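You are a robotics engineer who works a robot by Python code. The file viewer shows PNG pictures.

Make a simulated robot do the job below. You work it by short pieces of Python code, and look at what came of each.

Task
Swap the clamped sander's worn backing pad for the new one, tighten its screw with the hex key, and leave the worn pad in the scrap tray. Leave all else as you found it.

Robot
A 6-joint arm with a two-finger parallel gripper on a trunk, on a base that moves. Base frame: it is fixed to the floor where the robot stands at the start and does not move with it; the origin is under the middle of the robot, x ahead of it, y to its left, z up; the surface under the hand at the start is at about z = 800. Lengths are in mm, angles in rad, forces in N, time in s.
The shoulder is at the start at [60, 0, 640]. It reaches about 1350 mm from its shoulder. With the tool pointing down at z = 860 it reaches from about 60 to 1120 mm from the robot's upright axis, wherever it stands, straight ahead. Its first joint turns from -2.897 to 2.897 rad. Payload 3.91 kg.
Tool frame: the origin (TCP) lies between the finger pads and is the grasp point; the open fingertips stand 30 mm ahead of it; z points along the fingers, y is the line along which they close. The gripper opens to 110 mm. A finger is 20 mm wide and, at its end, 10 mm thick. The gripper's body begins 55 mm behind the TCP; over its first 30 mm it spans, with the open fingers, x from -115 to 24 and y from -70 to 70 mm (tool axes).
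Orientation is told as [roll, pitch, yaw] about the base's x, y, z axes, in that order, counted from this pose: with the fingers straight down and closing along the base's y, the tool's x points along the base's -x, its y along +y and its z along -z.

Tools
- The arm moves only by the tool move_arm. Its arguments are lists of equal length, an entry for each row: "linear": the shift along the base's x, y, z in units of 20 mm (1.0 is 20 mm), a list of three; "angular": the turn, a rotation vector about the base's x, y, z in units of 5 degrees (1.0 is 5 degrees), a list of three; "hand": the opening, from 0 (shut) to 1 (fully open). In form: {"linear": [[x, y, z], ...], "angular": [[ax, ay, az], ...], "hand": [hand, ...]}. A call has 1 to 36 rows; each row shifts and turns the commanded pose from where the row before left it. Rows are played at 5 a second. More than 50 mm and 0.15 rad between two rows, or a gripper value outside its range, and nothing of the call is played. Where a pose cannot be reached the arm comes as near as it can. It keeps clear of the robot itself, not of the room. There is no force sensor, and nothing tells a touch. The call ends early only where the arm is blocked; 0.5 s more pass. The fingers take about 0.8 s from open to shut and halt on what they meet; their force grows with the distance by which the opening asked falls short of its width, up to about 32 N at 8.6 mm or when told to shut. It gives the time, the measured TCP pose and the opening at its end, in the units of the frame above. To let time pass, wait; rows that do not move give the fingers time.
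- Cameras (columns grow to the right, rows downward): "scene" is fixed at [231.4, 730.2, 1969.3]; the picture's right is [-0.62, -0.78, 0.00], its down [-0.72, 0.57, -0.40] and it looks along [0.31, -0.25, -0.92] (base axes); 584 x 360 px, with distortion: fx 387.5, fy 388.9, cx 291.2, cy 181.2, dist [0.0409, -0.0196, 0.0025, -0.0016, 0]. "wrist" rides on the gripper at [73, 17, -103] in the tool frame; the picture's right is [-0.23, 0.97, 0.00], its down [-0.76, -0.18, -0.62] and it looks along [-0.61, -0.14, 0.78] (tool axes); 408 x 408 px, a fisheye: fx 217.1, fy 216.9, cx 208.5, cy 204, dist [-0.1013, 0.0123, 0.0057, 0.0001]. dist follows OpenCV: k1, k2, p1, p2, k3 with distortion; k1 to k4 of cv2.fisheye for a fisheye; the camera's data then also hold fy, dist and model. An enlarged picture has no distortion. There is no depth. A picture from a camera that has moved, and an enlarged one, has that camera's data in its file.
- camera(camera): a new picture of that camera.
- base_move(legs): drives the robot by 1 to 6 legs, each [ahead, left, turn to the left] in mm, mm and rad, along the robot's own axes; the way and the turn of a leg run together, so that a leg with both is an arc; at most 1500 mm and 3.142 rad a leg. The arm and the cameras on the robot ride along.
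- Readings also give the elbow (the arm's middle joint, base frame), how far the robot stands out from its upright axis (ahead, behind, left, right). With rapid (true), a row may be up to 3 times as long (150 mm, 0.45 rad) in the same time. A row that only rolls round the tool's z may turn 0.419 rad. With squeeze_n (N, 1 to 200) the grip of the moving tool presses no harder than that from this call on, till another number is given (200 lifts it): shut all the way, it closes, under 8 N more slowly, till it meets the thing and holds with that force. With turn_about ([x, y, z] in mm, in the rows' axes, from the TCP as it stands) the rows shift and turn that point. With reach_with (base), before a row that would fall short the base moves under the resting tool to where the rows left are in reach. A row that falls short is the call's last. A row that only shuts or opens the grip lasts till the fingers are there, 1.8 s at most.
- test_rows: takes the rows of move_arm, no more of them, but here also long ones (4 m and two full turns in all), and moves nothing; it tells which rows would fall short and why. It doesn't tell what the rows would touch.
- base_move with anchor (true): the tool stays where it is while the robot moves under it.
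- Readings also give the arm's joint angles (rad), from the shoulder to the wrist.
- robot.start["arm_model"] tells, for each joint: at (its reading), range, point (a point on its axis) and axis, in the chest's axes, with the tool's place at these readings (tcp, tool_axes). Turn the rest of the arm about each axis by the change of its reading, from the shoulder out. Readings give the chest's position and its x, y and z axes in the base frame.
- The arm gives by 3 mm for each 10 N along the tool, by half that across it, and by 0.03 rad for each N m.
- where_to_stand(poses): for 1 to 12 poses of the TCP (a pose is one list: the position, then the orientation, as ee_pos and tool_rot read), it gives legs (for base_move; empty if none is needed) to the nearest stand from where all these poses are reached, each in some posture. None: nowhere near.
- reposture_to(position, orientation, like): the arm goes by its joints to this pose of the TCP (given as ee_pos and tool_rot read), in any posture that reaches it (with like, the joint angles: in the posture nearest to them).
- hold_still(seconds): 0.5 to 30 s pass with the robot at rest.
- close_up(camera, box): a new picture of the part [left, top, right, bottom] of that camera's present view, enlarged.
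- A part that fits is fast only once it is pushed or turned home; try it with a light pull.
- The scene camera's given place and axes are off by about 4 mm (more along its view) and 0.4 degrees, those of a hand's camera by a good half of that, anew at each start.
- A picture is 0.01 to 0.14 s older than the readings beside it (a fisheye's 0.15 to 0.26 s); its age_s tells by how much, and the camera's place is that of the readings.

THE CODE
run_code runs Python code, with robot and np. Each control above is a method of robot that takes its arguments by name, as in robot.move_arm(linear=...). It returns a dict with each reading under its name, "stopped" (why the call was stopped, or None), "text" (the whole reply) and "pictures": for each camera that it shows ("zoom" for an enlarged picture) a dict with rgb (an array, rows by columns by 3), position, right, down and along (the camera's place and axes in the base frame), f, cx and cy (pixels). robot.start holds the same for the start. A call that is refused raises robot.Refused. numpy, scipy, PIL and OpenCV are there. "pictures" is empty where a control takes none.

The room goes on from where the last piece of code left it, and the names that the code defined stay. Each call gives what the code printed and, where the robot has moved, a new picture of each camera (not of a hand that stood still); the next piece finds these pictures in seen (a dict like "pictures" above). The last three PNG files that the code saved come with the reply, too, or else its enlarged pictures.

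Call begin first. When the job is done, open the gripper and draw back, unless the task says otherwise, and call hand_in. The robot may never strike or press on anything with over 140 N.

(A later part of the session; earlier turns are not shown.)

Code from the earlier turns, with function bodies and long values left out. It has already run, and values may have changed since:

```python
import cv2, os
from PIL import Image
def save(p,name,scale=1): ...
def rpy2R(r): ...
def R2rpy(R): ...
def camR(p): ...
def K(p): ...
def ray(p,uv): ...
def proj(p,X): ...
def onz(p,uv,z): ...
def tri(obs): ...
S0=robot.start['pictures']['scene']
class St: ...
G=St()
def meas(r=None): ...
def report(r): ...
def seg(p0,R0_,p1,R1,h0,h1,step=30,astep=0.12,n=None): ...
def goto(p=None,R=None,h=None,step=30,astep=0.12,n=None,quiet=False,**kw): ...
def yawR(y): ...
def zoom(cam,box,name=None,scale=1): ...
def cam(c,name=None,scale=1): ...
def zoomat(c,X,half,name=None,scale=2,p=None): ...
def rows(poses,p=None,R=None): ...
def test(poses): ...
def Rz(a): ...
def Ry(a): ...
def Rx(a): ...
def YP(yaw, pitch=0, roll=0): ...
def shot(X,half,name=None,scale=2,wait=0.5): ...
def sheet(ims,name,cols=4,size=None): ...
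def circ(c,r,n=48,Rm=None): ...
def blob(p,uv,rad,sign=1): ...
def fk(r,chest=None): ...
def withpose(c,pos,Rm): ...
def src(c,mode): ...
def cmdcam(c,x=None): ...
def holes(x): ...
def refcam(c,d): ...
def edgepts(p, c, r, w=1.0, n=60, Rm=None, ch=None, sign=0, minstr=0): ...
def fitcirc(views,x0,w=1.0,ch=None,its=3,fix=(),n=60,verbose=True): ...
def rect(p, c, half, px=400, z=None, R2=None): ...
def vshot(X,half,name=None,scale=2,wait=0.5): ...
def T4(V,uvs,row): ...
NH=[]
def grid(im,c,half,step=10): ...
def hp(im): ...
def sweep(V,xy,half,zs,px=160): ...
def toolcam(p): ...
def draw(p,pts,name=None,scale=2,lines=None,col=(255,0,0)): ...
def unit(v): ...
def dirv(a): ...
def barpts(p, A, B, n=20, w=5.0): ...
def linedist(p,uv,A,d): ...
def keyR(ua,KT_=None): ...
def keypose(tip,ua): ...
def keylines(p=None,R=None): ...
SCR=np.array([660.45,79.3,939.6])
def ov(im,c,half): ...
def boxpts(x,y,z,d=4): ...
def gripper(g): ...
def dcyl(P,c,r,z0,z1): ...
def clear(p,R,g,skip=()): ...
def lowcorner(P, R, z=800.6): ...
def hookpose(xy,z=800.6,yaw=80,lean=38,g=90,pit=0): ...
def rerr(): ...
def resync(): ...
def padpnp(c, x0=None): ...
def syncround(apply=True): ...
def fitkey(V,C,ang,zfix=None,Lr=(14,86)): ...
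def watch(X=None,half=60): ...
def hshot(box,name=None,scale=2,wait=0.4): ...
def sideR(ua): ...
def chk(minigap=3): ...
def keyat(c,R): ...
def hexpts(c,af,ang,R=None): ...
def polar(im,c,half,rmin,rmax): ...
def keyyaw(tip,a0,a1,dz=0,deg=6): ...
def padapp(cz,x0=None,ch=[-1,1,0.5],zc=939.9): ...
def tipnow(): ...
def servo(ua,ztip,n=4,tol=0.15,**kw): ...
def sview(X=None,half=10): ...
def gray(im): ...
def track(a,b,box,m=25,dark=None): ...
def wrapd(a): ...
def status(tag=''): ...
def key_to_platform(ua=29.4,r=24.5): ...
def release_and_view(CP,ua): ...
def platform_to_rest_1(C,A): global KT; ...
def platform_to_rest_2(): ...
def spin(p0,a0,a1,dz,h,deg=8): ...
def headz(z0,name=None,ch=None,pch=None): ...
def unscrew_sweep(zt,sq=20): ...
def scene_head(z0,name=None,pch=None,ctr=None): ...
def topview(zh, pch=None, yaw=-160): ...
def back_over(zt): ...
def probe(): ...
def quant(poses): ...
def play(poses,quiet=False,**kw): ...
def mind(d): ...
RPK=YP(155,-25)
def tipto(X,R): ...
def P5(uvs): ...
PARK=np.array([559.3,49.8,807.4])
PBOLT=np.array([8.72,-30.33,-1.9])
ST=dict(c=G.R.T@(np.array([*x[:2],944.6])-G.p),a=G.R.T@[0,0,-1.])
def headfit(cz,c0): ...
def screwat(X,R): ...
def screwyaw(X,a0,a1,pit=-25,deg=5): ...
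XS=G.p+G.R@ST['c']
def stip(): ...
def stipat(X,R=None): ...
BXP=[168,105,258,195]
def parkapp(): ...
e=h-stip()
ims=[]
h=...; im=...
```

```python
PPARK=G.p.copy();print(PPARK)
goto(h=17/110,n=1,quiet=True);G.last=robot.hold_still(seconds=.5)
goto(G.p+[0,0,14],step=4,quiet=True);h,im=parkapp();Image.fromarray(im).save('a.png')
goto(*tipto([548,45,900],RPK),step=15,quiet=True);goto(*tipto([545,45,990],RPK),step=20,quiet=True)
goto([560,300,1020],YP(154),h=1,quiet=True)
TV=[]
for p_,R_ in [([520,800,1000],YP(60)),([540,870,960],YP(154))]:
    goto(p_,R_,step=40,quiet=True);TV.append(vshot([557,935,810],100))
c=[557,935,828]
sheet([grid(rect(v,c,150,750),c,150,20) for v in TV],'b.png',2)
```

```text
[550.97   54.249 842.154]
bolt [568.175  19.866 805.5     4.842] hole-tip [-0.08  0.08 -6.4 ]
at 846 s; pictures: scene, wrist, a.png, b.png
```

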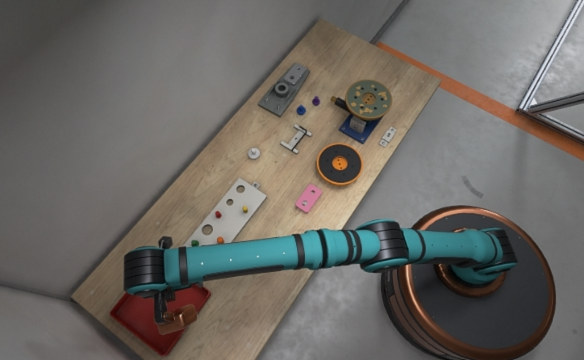

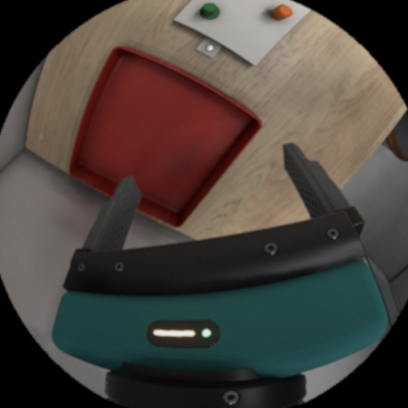

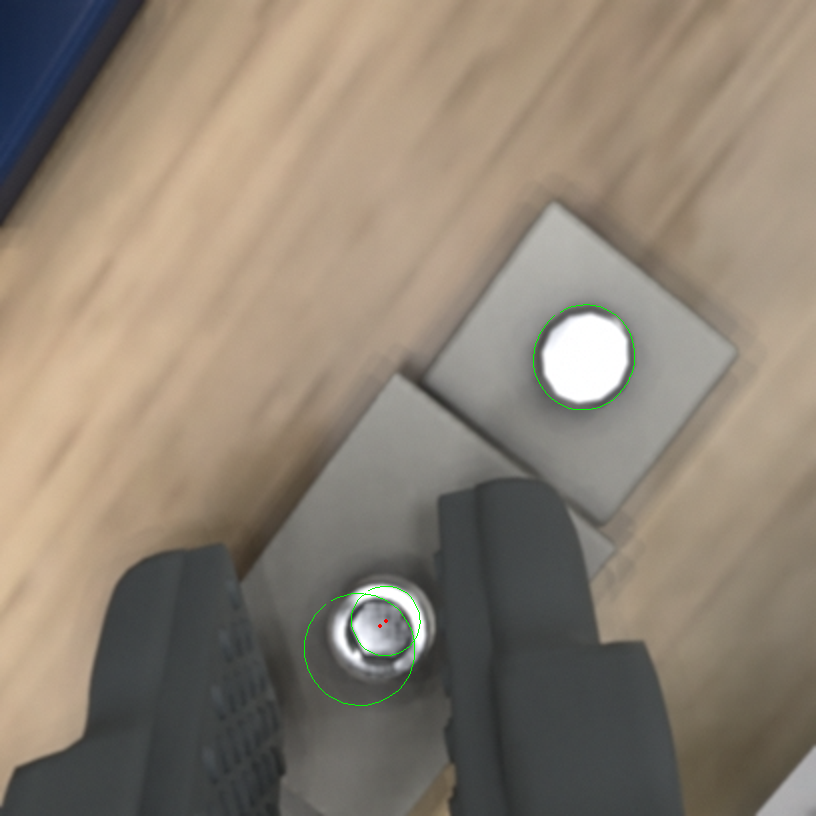

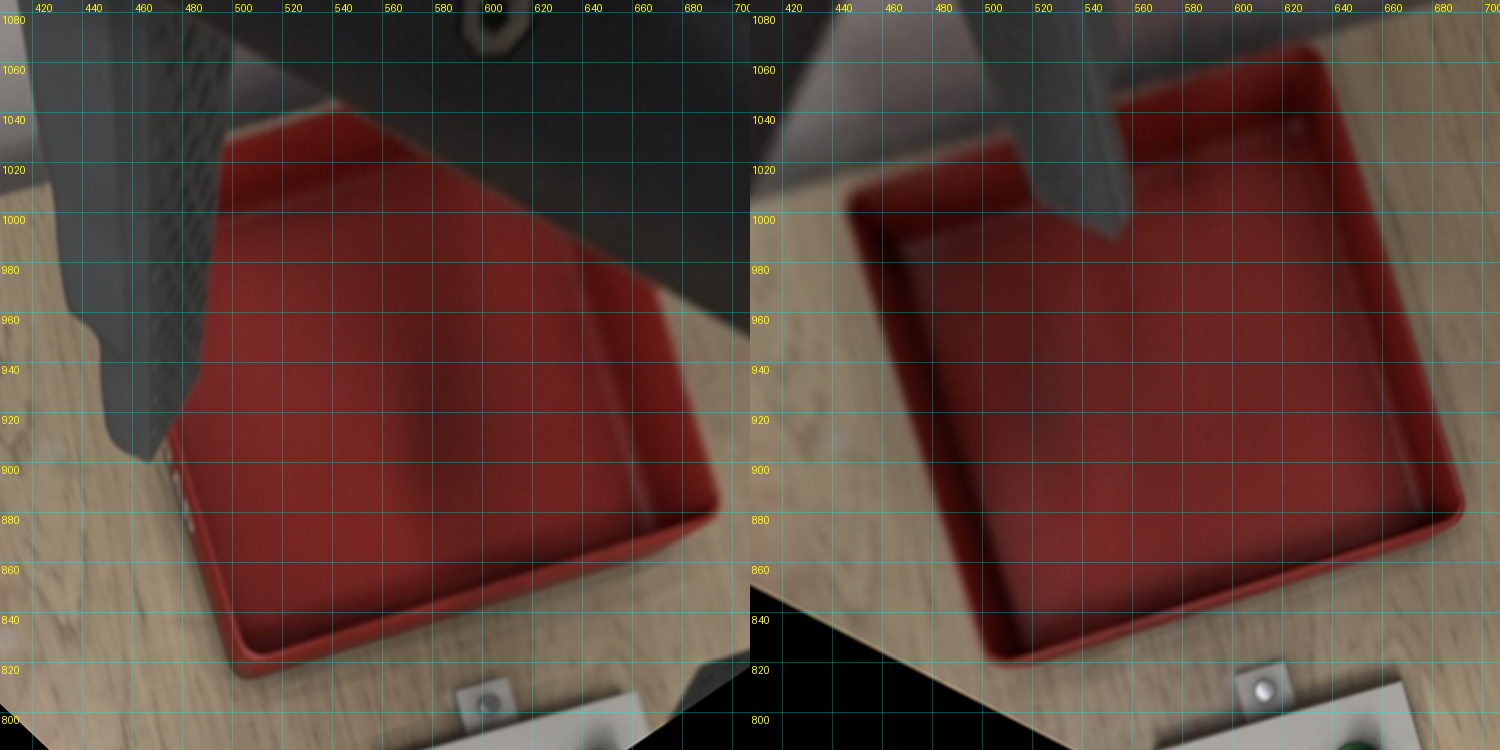

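```python
goto([470,820,930],YP(18,25),quiet=True)
vshot([475,910,815],40,'b',2)
goto([480,800,1000],YP(0),quiet=True)
goto([600,200,1030],YP(-60),h=63/110,step=40,quiet=True)
RAD=47.85
def padgrip(ctr,yaw):
    R=YP(yaw);return np.array([ctr[0],ctr[1],ctr[2]+25.0])-R@[0,RAD,0],R
PC=np.array([660.42,79.3,939.6])
p,R=padgrip(PC,-73.7)
goto(p+[0,0,30],R,quiet=True);goto(p+[0,0,8],step=8,quiet=True)
BXR=[205,95,305,195]
cz=cmdcam(hshot(BXR));x=padapp(cz);print(x);a=draw(cz,[x[:3]],None,2,lines=[circ(x[:3],x[3])])
goto(p,step=3)
play([(G.p,G.R,0)]*6,squeeze_n=18)
cz=cmdcam(hshot(BXR));x=padapp(cz);print(x);b=draw(cz,[x[:3]],None,2,lines=[circ(x[:3],x[3])]);PT=G.R.T@(x[:3]-G.p);print(PT)
goto(G.p+[0,0,3],step=1)
cz=cmdcam(hshot(BXR));c=draw(cz,[G.p+G.R@PT],None,2,lines=[circ(G.p+G.R@PT,x[3])])
sheet([a,b,c],'a.png',3,(600,600))
```

```text
[659.633  78.813 939.9    23.708]
t 862.2 pos [613.5, 67.2, 966.7] rot [0.004, -0.003, -1.278] gap 62.4 j [-0.122, -0.065, 0.0, 1.831, -0.003, 1.368, 1.4] stop None | err [-1.   1.4  2.1]
t 864.0 pos [613.4, 67.0, 967.0] rot [-0.005, -0.004, -1.279] gap 53.5 j [-0.122, -0.061, 0.0, 1.827, -0.005, 1.377, 1.401] stop None | err [-1.1  1.2  2.4]
[660.424  79.115 939.9    23.738]
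[-0.156 47.82  24.672]
t 865.5 pos [613.8, 67.1, 967.9] rot [-0.005, -0.004, -1.277] gap 53.5 j [-0.12, -0.063, 0.0, 1.824, -0.003, 1.381, 1.4] stop None | err [-0.7  1.3  0.3]
at 866 s; pictures: scene, wrist, b.png, a.png
```

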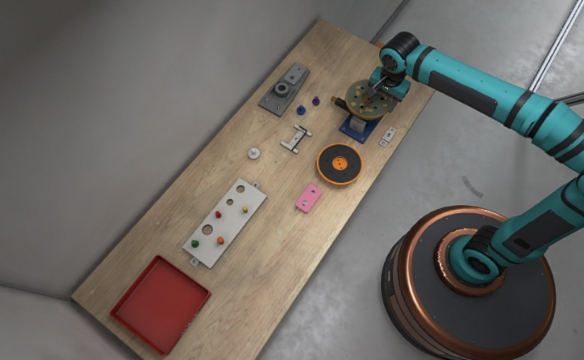

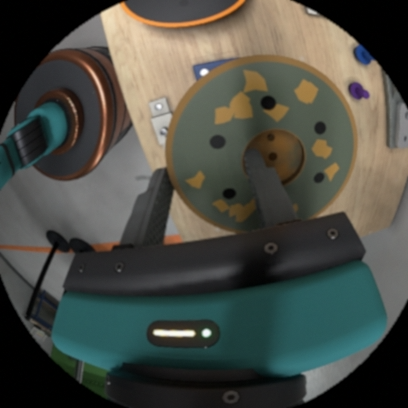

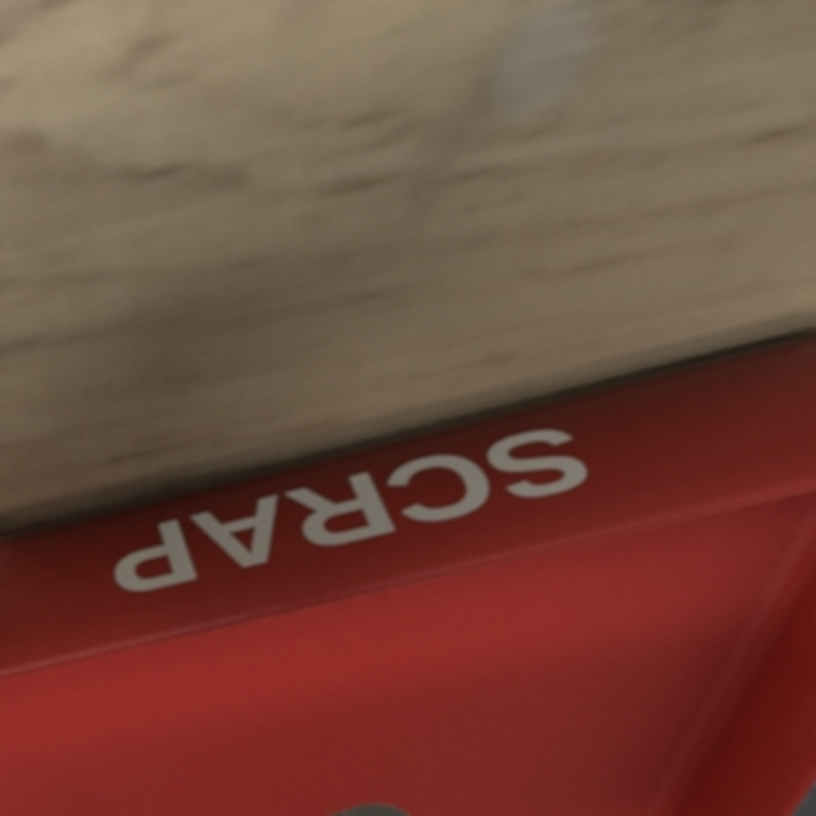

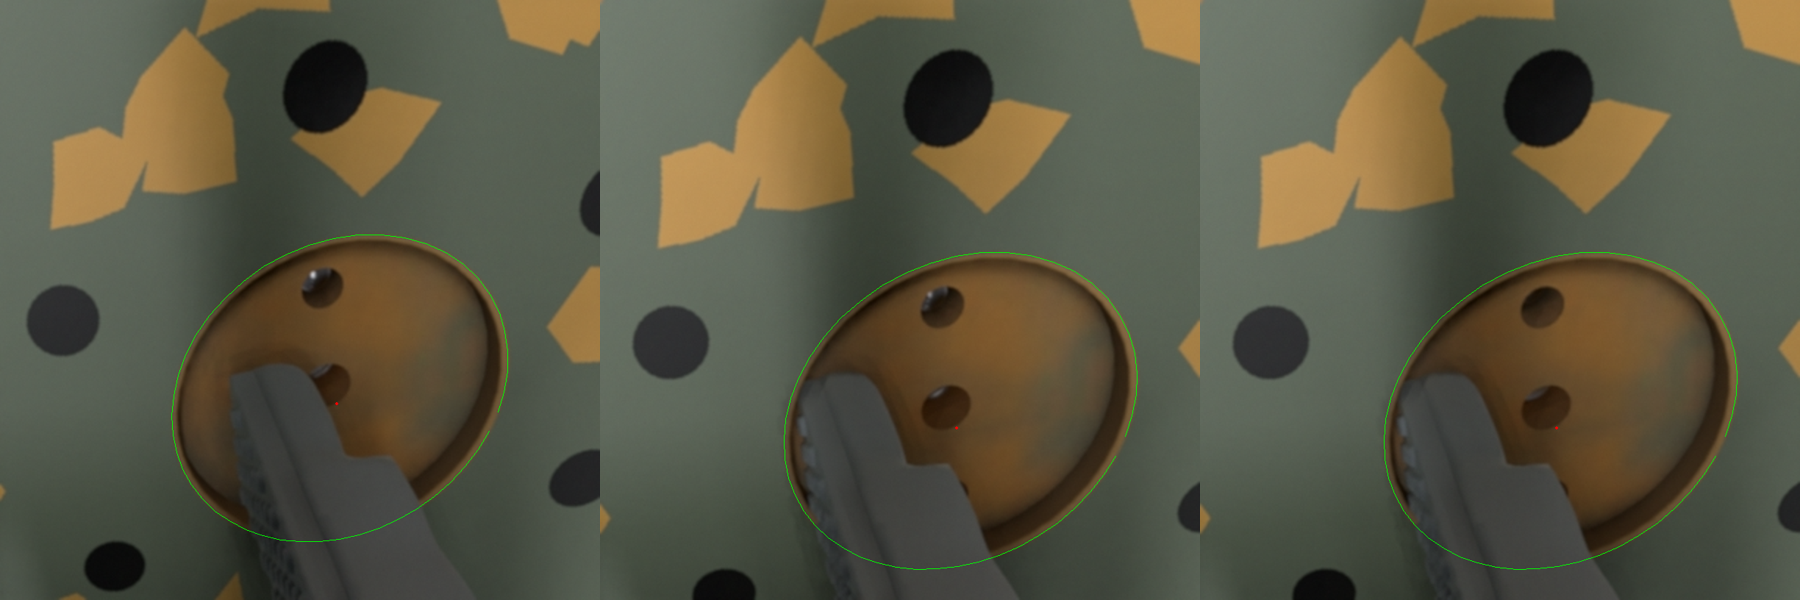

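```python
PTW=PT.copy()
ims=[];refim=cz['rgb']
def pshot():
    z=hshot(BXR);print('gap',G.last['finger_gap'],'drift',track(refim,z['rgb'],(150,100,380,330)),track(refim,z['rgb'],(20,200,90,270)));ims.append(z['rgb']);return z
goto(G.p+[0,0,12],step=2,quiet=True);pshot();G.last=robot.hold_still(seconds=2)
goto(G.p+[0,0,10],step=5,quiet=True);goto(G.p+[0,10,0],step=10,quiet=True);goto(G.p+[0,-10,0],step=10,quiet=True);pshot()
def padat(X,yaw): R=YP(yaw);return np.array(X,float)-R@PT,R
for X,yaw in [([650,250,965],-65),([630,420,930],-55),([590,620,915],-42),([570,800,905],-32),([569,940,900],-26)]:
    goto(*padat(X,yaw),step=12,astep=.05,quiet=True);chk(45);pshot()
sheet(ims,'a.png',4)
zoomat('scene',[569,940,850],45,'b',2,S0)
```

```text
gap 53.5 drift [0.1  0.04] [ 0.08 -0.01]
gap 53.5 drift [ 0.1  -0.03] [ 0.09 -0.02]
gap 53.5 drift [0.2  0.19] [0.03 0.01]
gap 53.5 drift [-0.15  0.27] [0.24 0.19]
gap 53.5 drift [-0.31  0.41] [0.27 0.09]
gap 53.5 drift [-0.03  0.41] [0.07 0.11]
gap 53.5 drift [-0.11  0.11] [0.04 0.01]
at 893 s; pictures: scene, wrist, a.png, b.png
```

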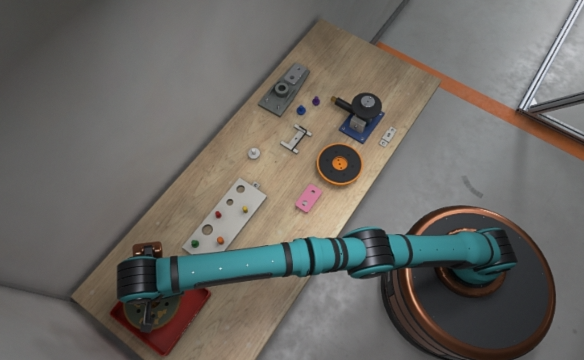

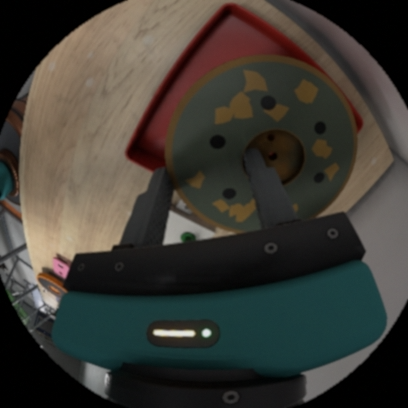

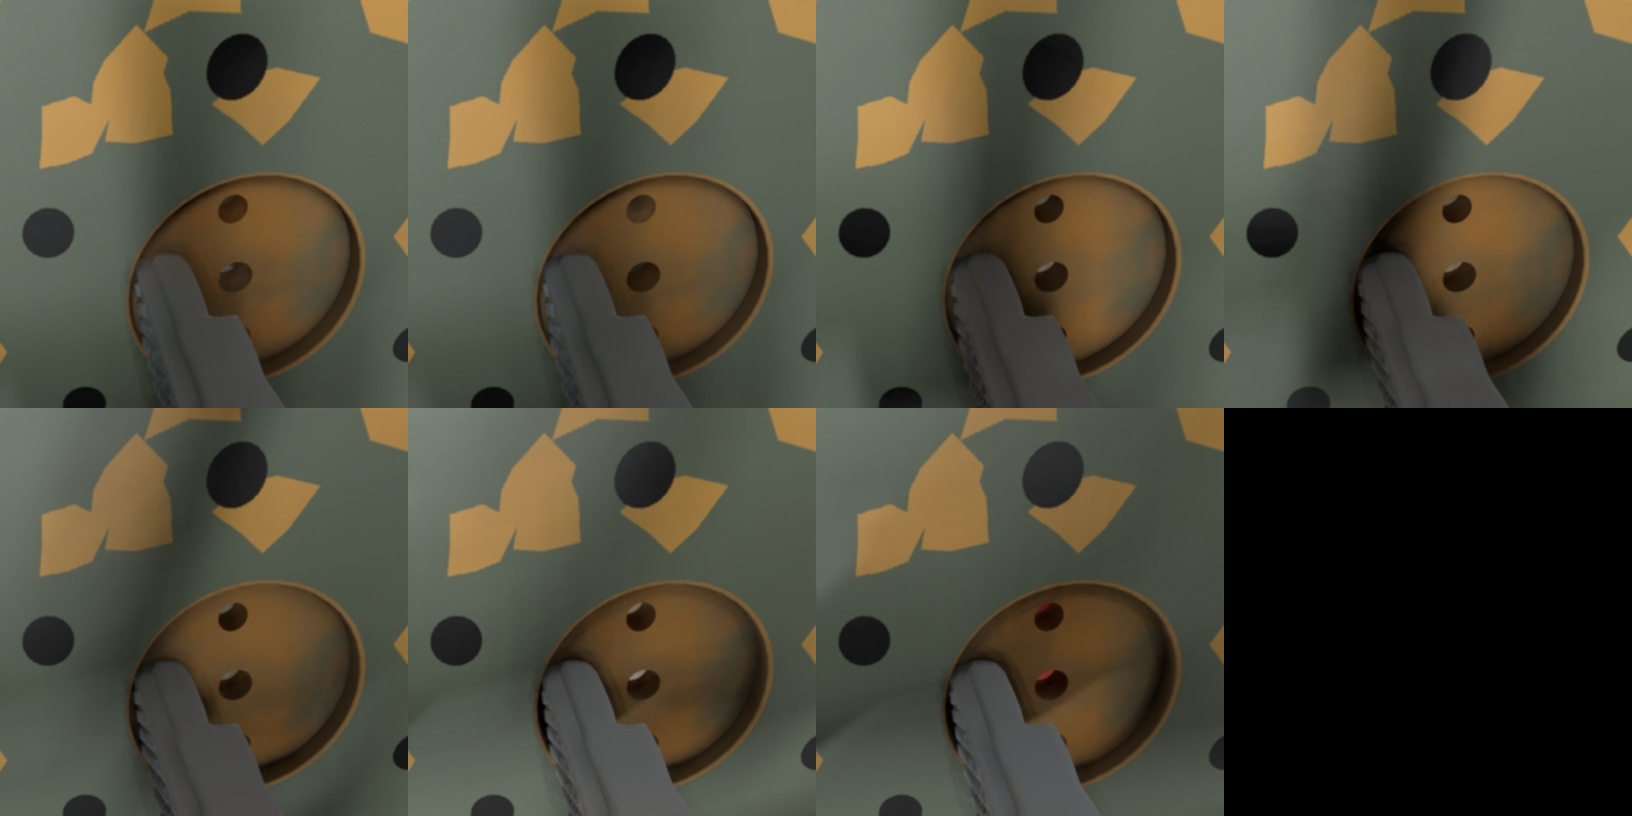

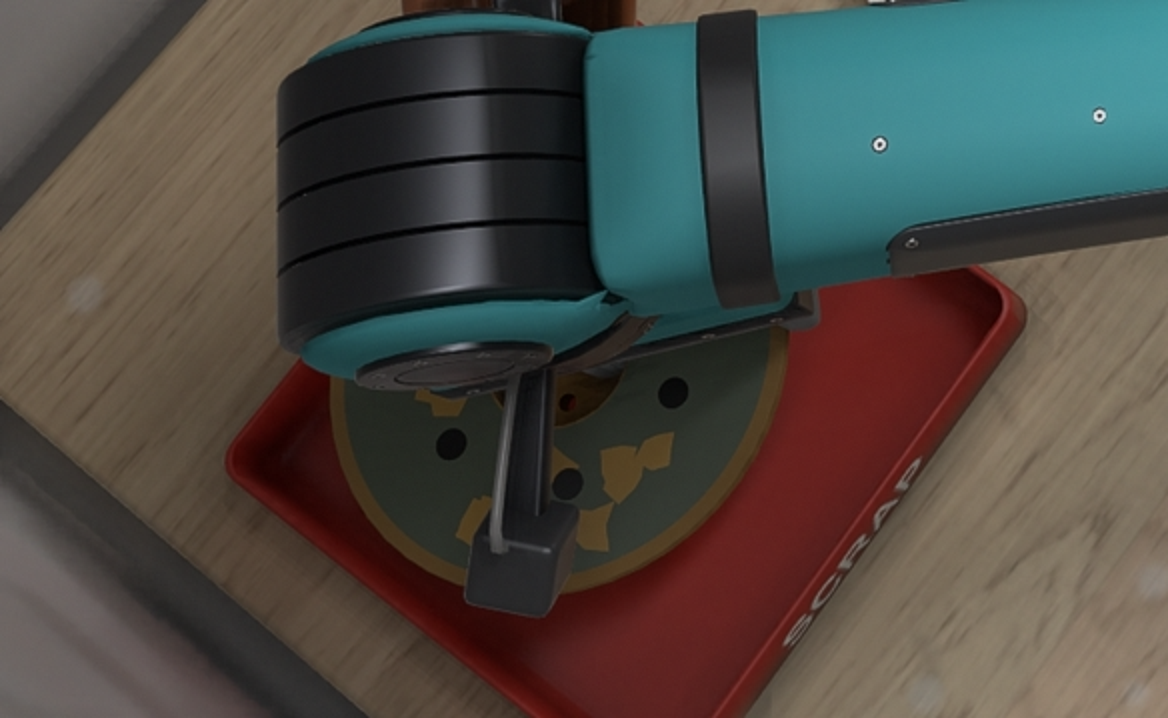

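```python
goto(*padat([566,938,850],-26),step=8)
p=cmdcam(dict(cam('wrist'),cmdp=G.p,cmdR=G.R))
c=[566,938,833];im=grid(rect(p,c,150,750),c,150,20);cv2.circle(im,(375,375),int(75*2.5),(0,255,0),1);Image.fromarray(im).save('a.png')
```

```text
t 895.0 pos [543.7, 896.1, 878.0] rot [-0.001, 0.002, -0.444] gap 53.5 j [-1.075, 0.829, 0.0, 0.675, 0.0, 1.634, 1.52] stop None | err [-1.2  1.1  3.3]
at 895 s; pictures: scene, wrist, a.png
```

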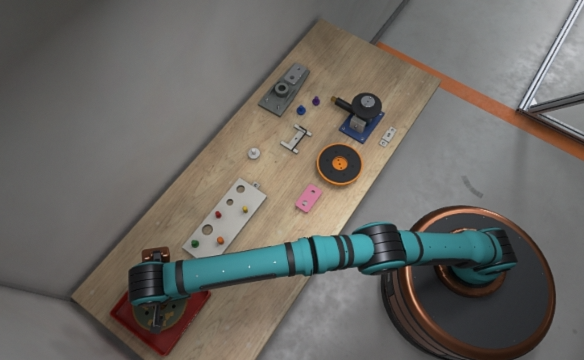

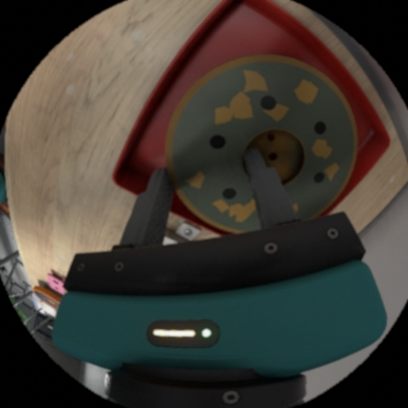

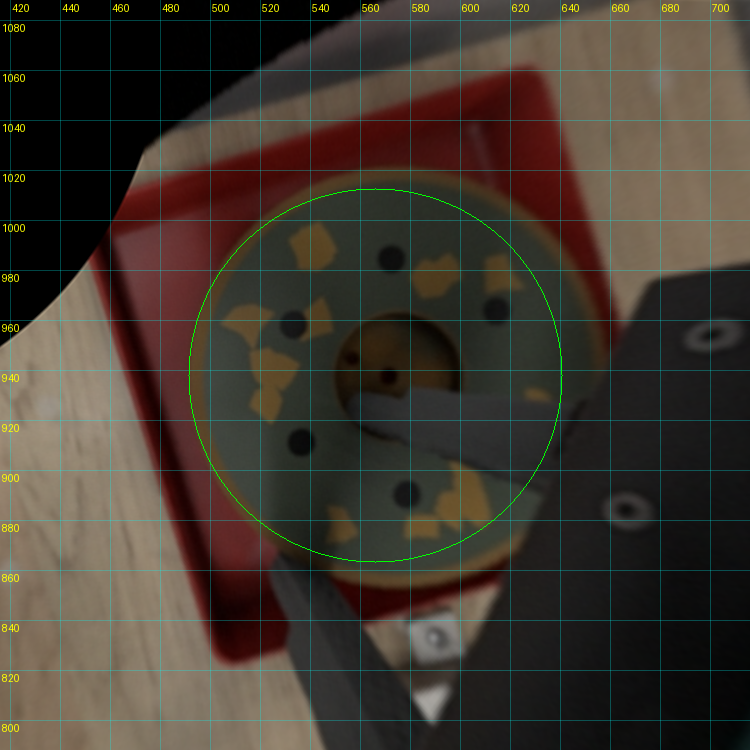

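```python
goto(*padat([566,938,826],-26),step=4,quiet=True)
base=None
for zf in (824,821,819,817.5,816,814.5,813):
    goto(*padat([566,938,zf],-26),step=2,quiet=True);z=hshot(BXR);dz=fk(G.last)[0][2]-G.p[2];dr=track(refim,z['rgb'],(150,100,380,330))
    print(zf,'fk dz %.1f'%dz,(meas()[0]-G.p).round(1),dr)
    if base is None: base=dz
    if dz-base>1.6 or np.linalg.norm(dr)>1.2: break
```

```text
824 fk dz 2.8 [-0.1 -0.8  2.5] [-0.17 -0.17]
821 fk dz 4.1 [-2.3 -0.5  1.3] [-0.18 -0.15]
819 fk dz 3.5 [-1.7  0.8  2.2] [-0.2  -0.17]
817.5 fk dz 4.6 [-0.6 -0.4  3.3] [-0.15 -0.26]
at 901 s; pictures: scene, wrist, 1414_zoom.png, 1418_zoom.png, 1422_zoom.png
```

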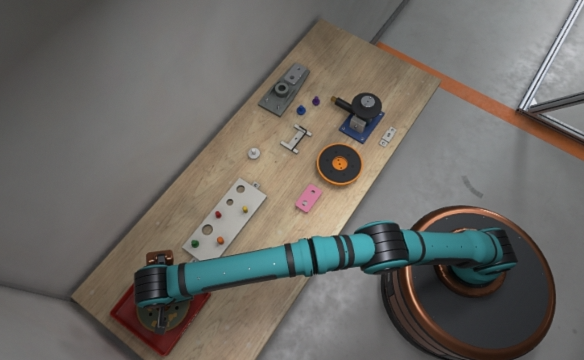

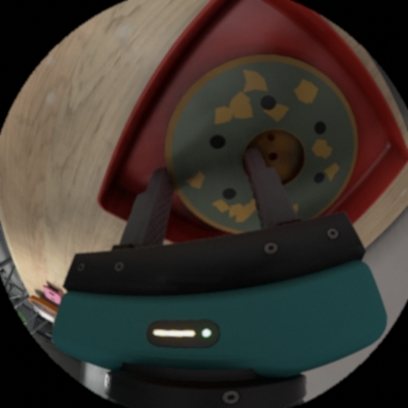

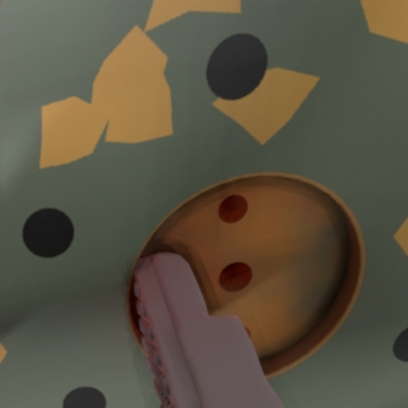

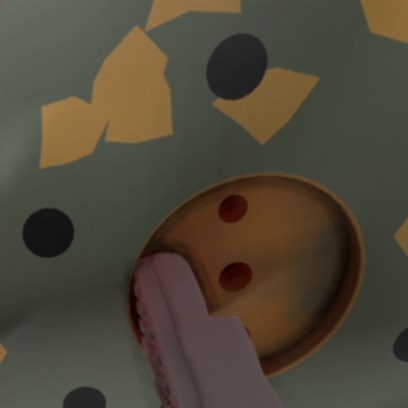

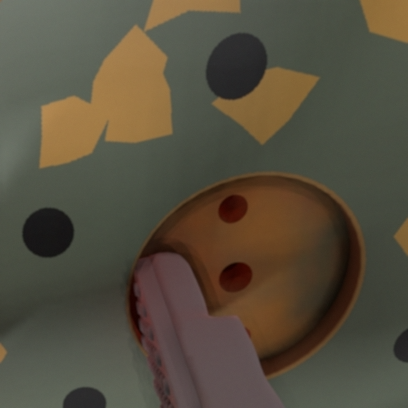

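```python
goto(*padat([566,938,816.4],-26),step=1,quiet=True);z=hshot(BXR);print(fk(G.last)[0][2]-G.p[2],track(refim,z['rgb'],(150,100,380,330)))
goto(h=62/110,n=2,quiet=True);z=hshot(BXR);print('after release',track(refim,z['rgb'],(150,100,380,330)))
goto(G.p+[0,0,15],step=4,quiet=True);goto(G.p+[0,0,90],step=20,quiet=True)
goto([620,200,1020],YP(-45),h=1,step=40,quiet=True)
SP=[]
for yaw,dx,dy,zz in [(-90,0,10,1000),(-45,-10,10,990),(0,0,0,985),(45,-10,-10,990),(90,0,-10,1000),(135,10,-10,990)]:
    goto([660+dx,80+dy,zz],YP(yaw),quiet=True);SP.append(vshot([660.4,79.3,926],34))
sheet([v['rgb'] for v in SP],'a.png',3,(540,540))
goto([600,230,1000],YP(90),quiet=True)
zoomat('scene',[569,940,815],45,'b',1.5,S0)
```

```text
6.892897500865388 [ 0.1  -0.03]
after release [-12.31   5.01]
at 929 s; pictures: scene, wrist, a.png, b.png
```

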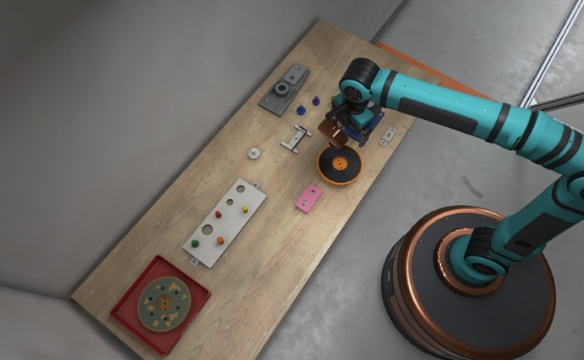

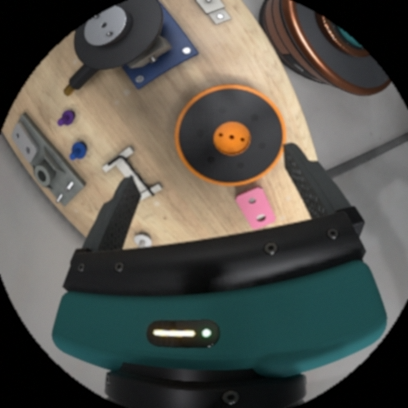

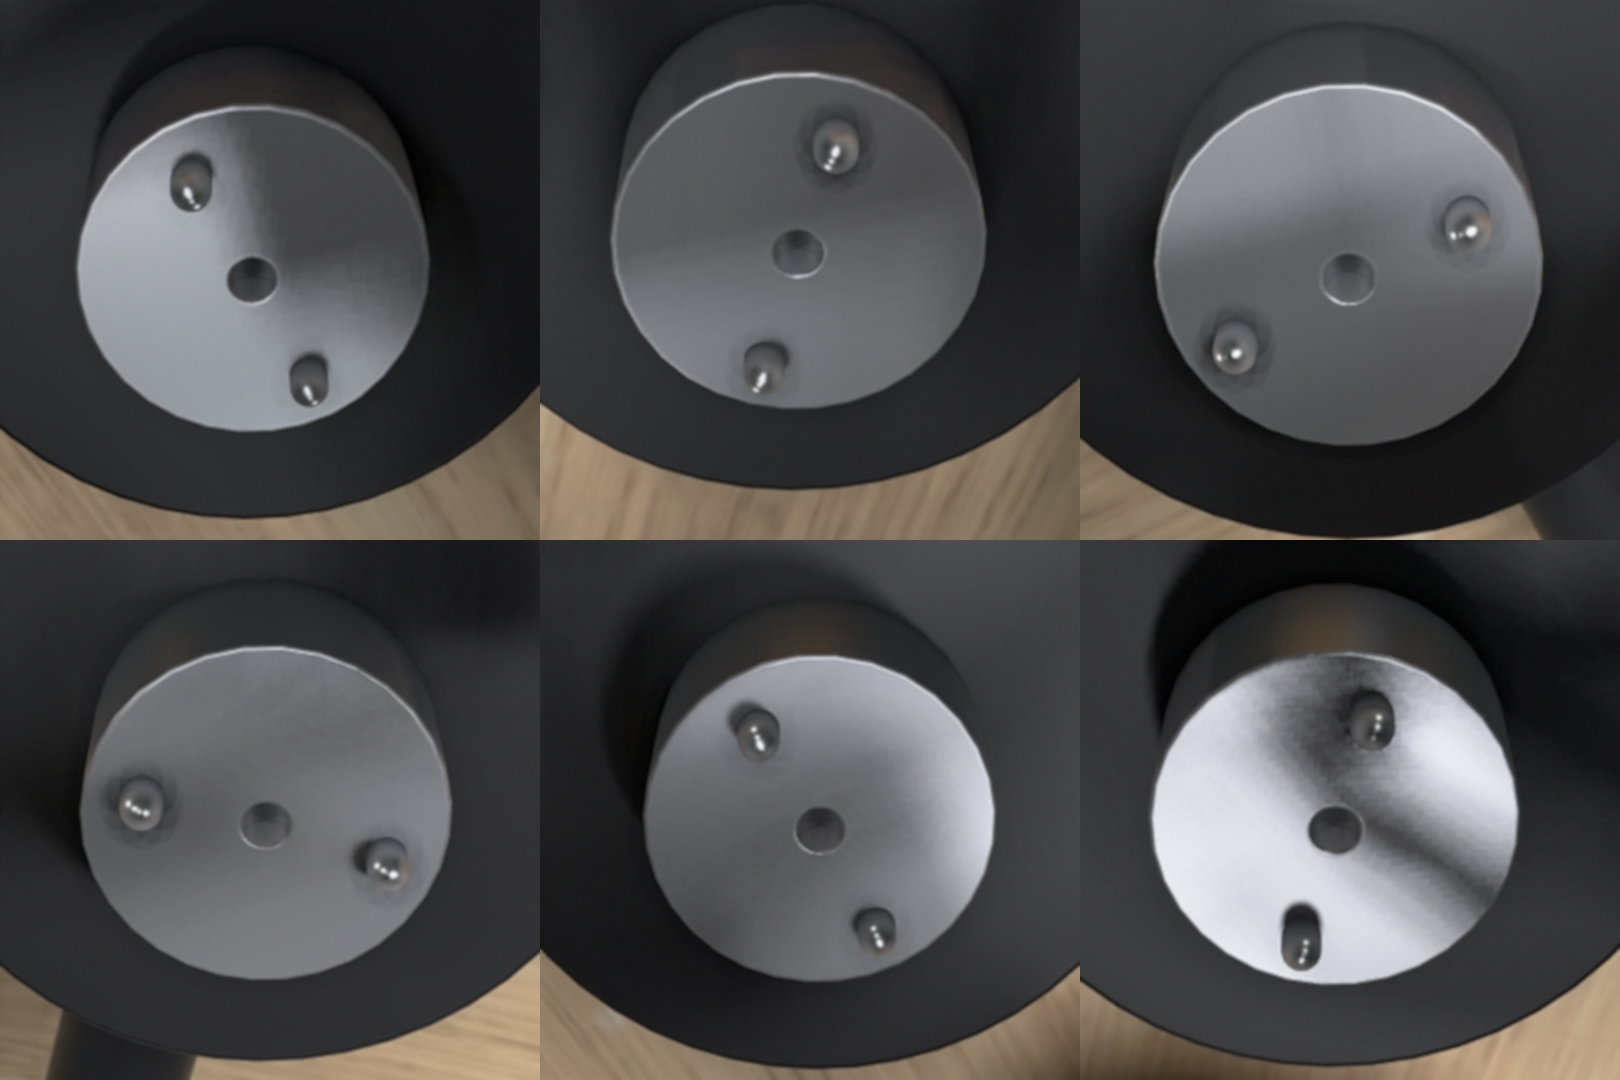

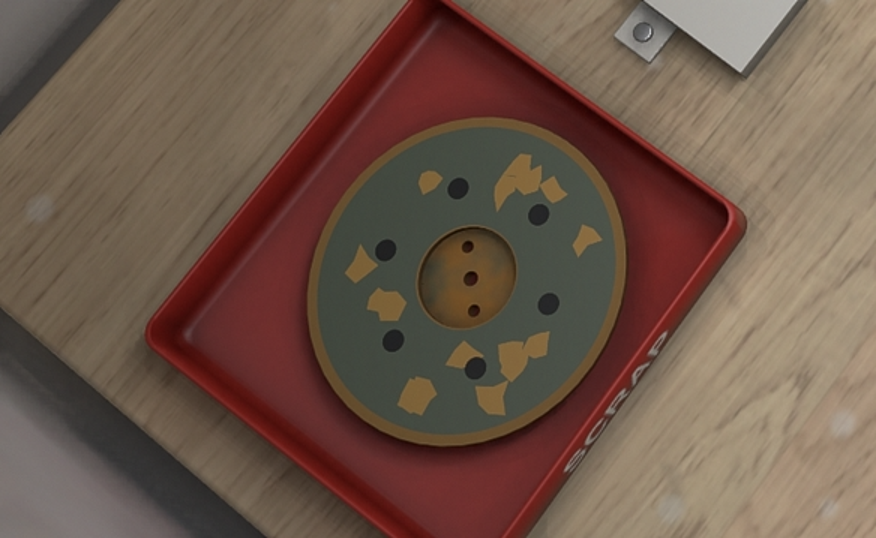

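```python
def P6(V,uvs): return [(V[i],(np.array(u)-[540*(i%3),540*(i//3)])*408/540) for i,u in enumerate(uvs) if u is not None]
X,e=tri(P6(SP,[(252,280),(798,253),(1348,278),(265,825),(820,830),(1336,829)]));print('hole',X,e)
xsp=fitcirc(SP,[*X,21],2,ch=[-1,-1,-1])
A=tri(P6(SP,[(191,183),(836,147),(1467,223),(386,862),(875,930),(1301,937)]));B=tri(P6(SP,[(309,380),(766,366),(1235,347),(141,802),(757,735),(1372,720)]))
print(A,B,np.degrees(np.arctan2(*(A[0]-B[0])[1::-1])))
N2=[]
for p_,R_ in [([578,258,900],YP(90)),([578,258,900],YP(30)),([578,258,900],YP(-23.5))]:
    goto(p_,R_,quiet=True);N2.append(vshot([576,262.5,838],34))
xn=fitcirc(N2,[576.05,262.5,842.2,23.7],1.5,ch=[-1,0,1])
H=[fitcirc(N2,h,1.2,ch=[1,1,0]) for h in NH]
for v in N2:
    hh=[fitcirc([v],h,1.0,ch=[1,1,0],fix=(2,),verbose=False) for h in H];print(hh[0],np.degrees(np.arctan2(*(hh[2]-hh[1])[1::-1])))
```

```text
hole [660.655  79.53  923.623] [0.194 0.205 0.399 0.584 0.273 0.363]
[660.749  79.592 923.706  21.615] inl 0.63 360
(array([656.711,  93.748, 925.12 ]), array([0.153, 0.308, 0.278, 0.733, 0.392, 0.539])) (array([664.935,  65.278, 925.494]), array([0.193, 0.348, 0.608, 0.652, 0.253, 0.328])) 106.11209770852712
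[575.065 262.533 841.445  23.46 ] inl 0.72 180
[575.064 262.528 835.262   3.391] inl 0.74 180
[588.579 256.455 835.267   2.825] inl 0.7 170
[561.659 268.594 835.299   2.817] inl 0.79 180
[575.35  262.646 835.262   3.406] 155.77948739313376
[574.705 262.562 835.262   3.41 ] 157.60563422659317
[575.064 262.488 835.262   3.397] 155.66905266829082
at 936 s; pictures: scene, wrist, 1476_zoom.png, 1481_zoom.png, 1486_zoom.png
```

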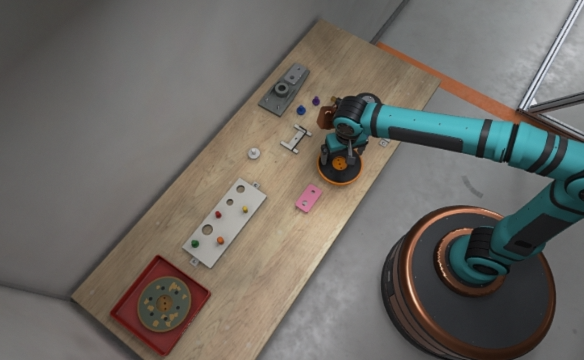

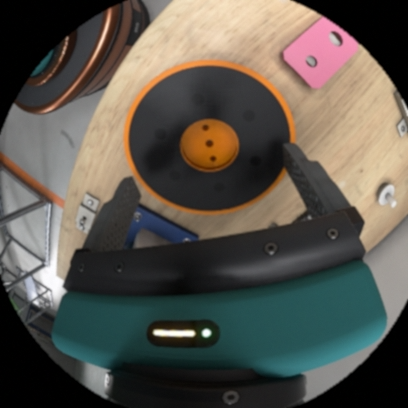

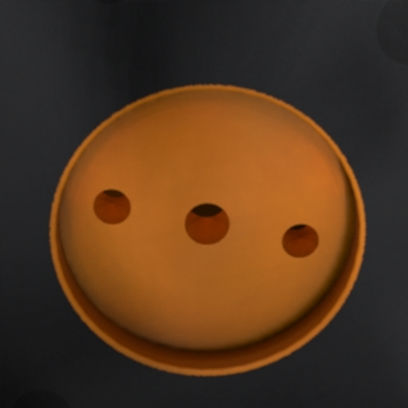

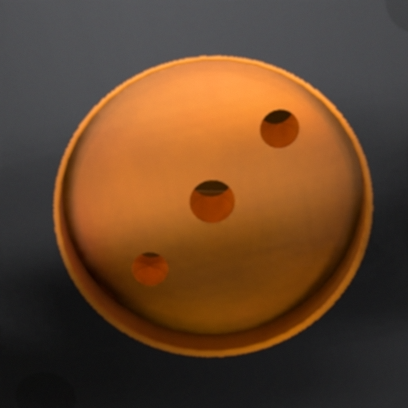

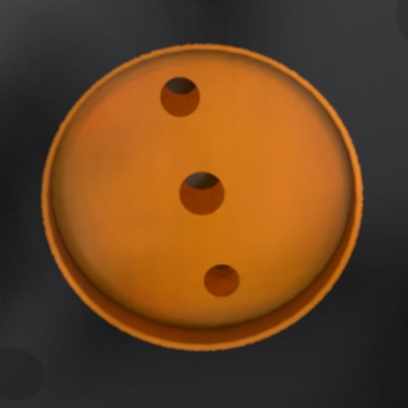

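```python
NCH=[-1,0,1]
NC=np.array([575.1,262.5,841.4]);p,R=padgrip(NC,-24.3)
goto(p+[0,0,25],R,h=63/110,n=4,quiet=True);goto(p+[0,0,8],step=8,quiet=True)
cz=cmdcam(hshot(BXR));x=padapp(cz,NC,NCH,841.6);print(x);a=draw(cz,[x[:3]],None,2,lines=[circ(x[:3],x[3])])
p,R=padgrip([*(0.5*(x[:2]+NC[:2])),841.4],-24.3)
goto(p,step=3)
play([(G.p,G.R,0)]*6,squeeze_n=18)
goto(G.p+[0,0,6],step=1.5);chk(45)
def heldpad(name=None):
    cz=cmdcam(hshot(BXR));c=G.p+G.R@PT;x=padapp(cz,c,NCH,c[2])
    d=G.R@[1,0,0]
    h0=fitcirc([cz],[*x[:2],c[2]-6.2,3.4],1.0,ch=[1,1,0],fix=(2,),verbose=False);h1=fitcirc([cz],[*(x[:2]+d[:2]*14.9),c[2]-6.2,2.8],1.0,ch=[1,1,0],fix=(2,),verbose=False)
    a,b,cc=[G.R.T@(v[:3]-G.p) for v in (x,h0,h1)]
    print('rim',a,x[3].round(2),'centre hole',b,'pin hole',cc,'angle in tool %.2f'%np.degrees(np.arctan2(cc[1]-b[1],cc[0]-b[0])))
    return draw(cz,[x[:3]],name,2,lines=[circ(v[:3],v[3]) for v in (x,h0,h1)]),a,b,cc,cz
im,a_,b_,c_,cz=heldpad();refim=cz['rgb']
sheet([a,im],'a.png',2)
```

```text
[574.867 262.284 841.6    23.452]
t 940.9 pos [553.8, 221.2, 869.6] rot [-0.001, 0.0, -0.415] gap 63.3 j [-0.421, -0.058, 0.0, 2.004, -0.002, 1.192, 0.836] stop None | err [-1.5  2.5  3.2]
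t 942.9 pos [553.6, 221.2, 869.2] rot [-0.003, -0.003, -0.416] gap 53.4 j [-0.422, -0.058, 0.0, 2.007, -0.005, 1.189, 0.84] stop None | err [-1.7  2.5  2.8]
t 944.1 pos [555.0, 219.9, 874.9] rot [-0.005, -0.002, -0.416] gap 53.4 j [-0.421, -0.059, 0.0, 1.998, -0.005, 1.199, 0.838] stop None | err [-0.3  1.2  2.5]
rim [ 0.853 47.456 24.672] 23.47 centre hole [ 0.891 47.47  30.872] pin hole [15.565 47.263 30.868] angle in tool -0.81
at 945 s; pictures: scene, wrist, a.png
```

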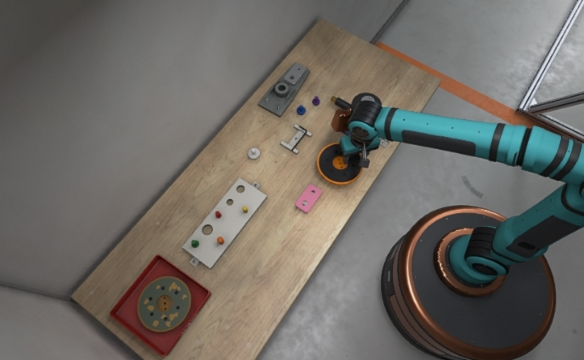

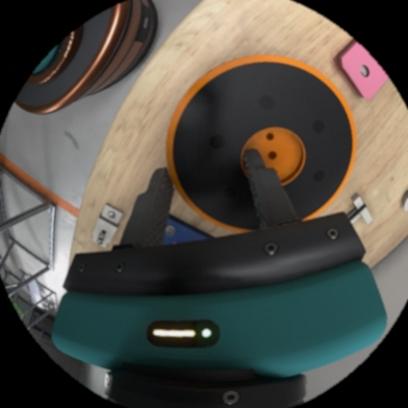

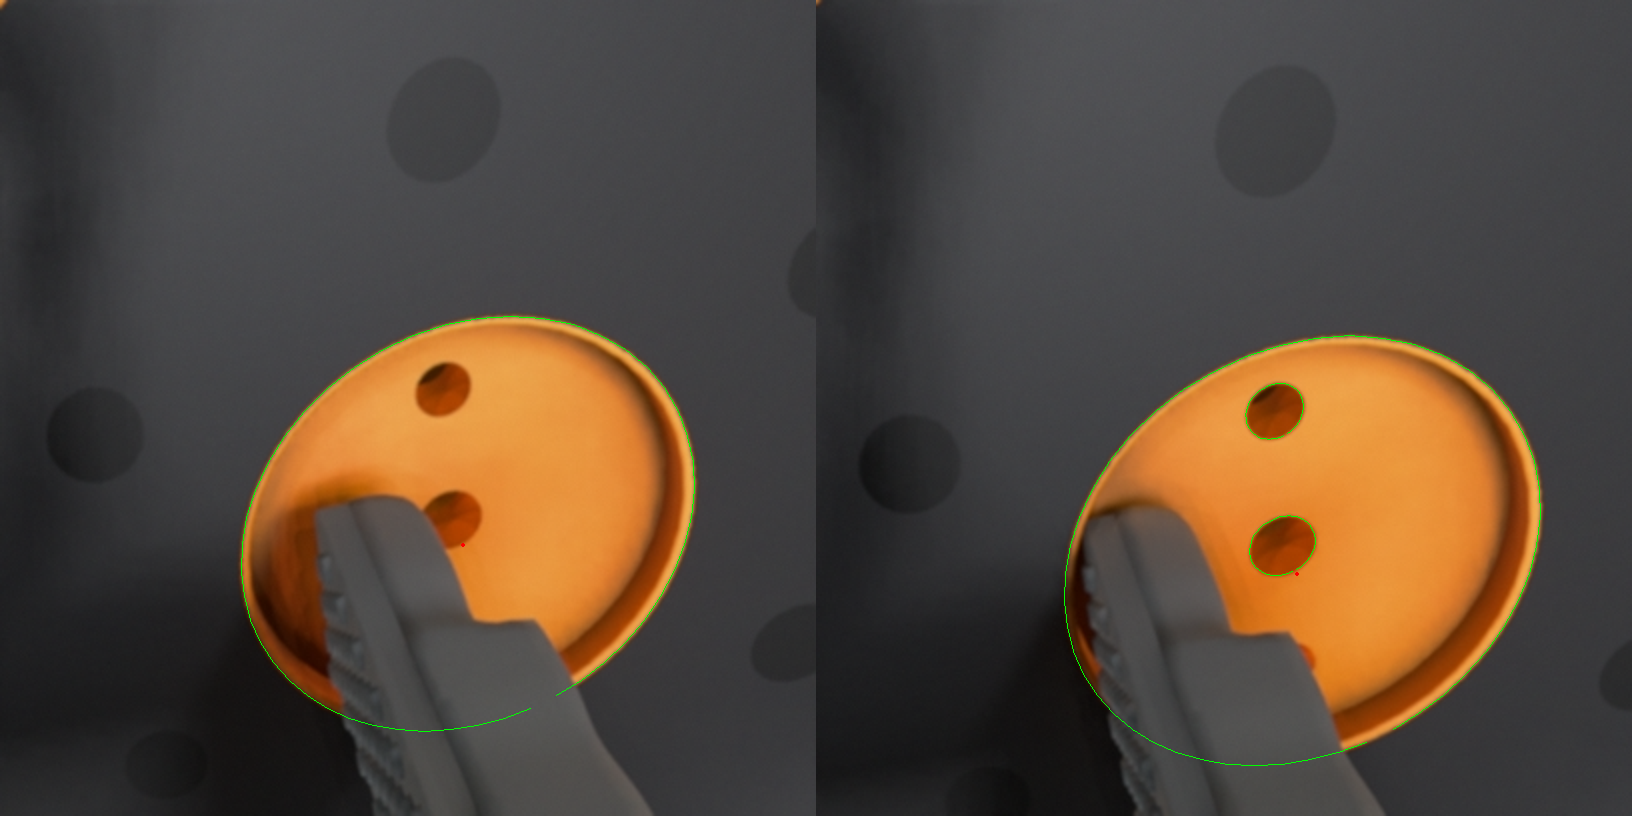

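```python
goto(G.p-[0,0,6],step=1.5,quiet=True);goto(h=61/110,n=1,quiet=True);G.last=robot.hold_still(seconds=.5)
goto(G.p-[0,0,1.5],quiet=True);play([(G.p,G.R,0)]*6,squeeze_n=18)
goto(G.p+[0,0,6],step=1.5);chk(45)
im,a_,b_,c_,cz=heldpad('a');refim=cz['rgb']
```

```text
t 949.7 pos [554.5, 219.4, 867.8] rot [0.0, -0.002, -0.414] gap 53.4 j [-0.421, -0.058, 0.0, 2.009, -0.003, 1.187, 0.836] stop None | err [-0.8  0.7  2.9]
t 951.1 pos [554.0, 219.9, 873.6] rot [0.0, -0.002, -0.414] gap 53.4 j [-0.421, -0.061, 0.0, 2.002, -0.005, 1.197, 0.836] stop None | err [-1.3  1.2  2.7]
rim [ 0.025 47.747 24.672] 23.72 centre hole [ 0.084 47.736 30.872] pin hole [14.909 47.538 30.869] angle in tool -0.77
at 952 s; pictures: scene, wrist, a.png
```

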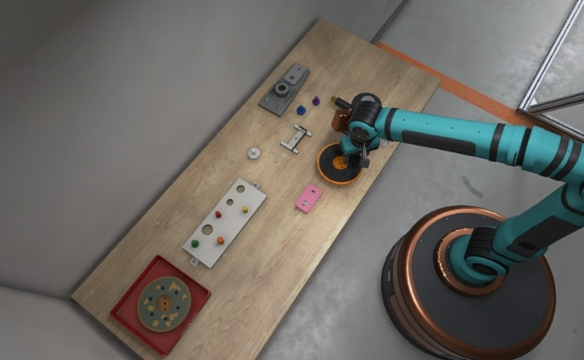

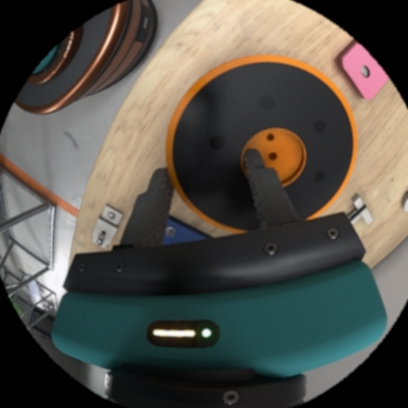

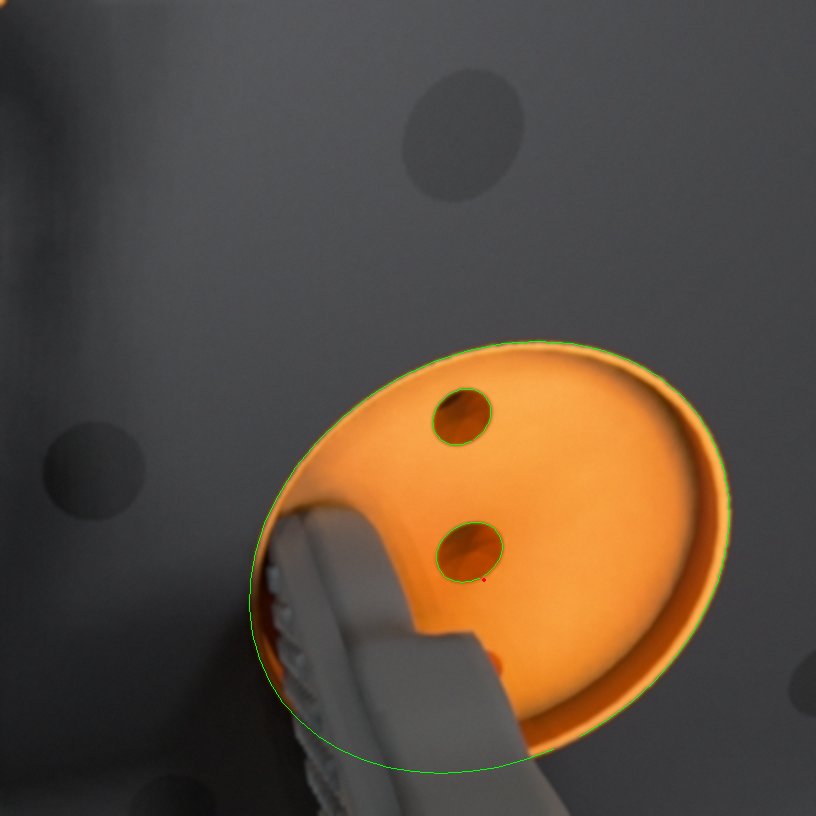

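```python
PT=np.array([0.03,47.75,24.67]);XSW=G.xs.copy();YN=-74.4
for X,yaw in [([578,262,900],-24.3),([585,250,965],-30),([660.45,79.35,965],YN),([660.45,79.35,948.5],YN)]:
    goto(*padat(X,yaw),step=10,astep=.05,quiet=True);chk(45)
def scenepad(zf,name=None):
    G.last=robot.hold_still(seconds=.5)
    zs=zoomat('scene',SCR+[0,0,8],10,None,1,S0)
    x=fitcirc([zs],[*XSW[:2],zf,23.75],2.0,ch=NCH,its=3,fix=(2,3),verbose=False)
    hs=[fitcirc([zs],[*(x[:2]+s*14.9*dirv(106.2)[:2]),zf-6.2,2.8],1.0,ch=[1,1,0],fix=(2,3),verbose=False) for s in (1,-1)]
    print('zf',zf,'scene offset',(x-XSW)[:2].round(2),'hole angle %.1f'%np.degrees(np.arctan2(*(hs[0]-hs[1])[1::-1])),'fk dz %.1f'%(fk(G.last)[0][2]-G.p[2]))
    return x[:2]-XSW[:2],draw(zs,[x[:3]],name,2,lines=[circ(v[:3],v[3]) for v in [x]+hs])
e,im=scenepad(948.5,'a')
heldpad('b');
```

```text
zf 948.5 scene offset [0.72 0.24] hole angle 107.5 fk dz 5.5
rim [ 0.049 47.74  24.67 ] 23.74 centre hole [ 0.118 47.786 30.87 ] pin hole [14.922 47.542 30.866] angle in tool -0.95
at 961 s; pictures: scene, wrist, a.png, b.png
```

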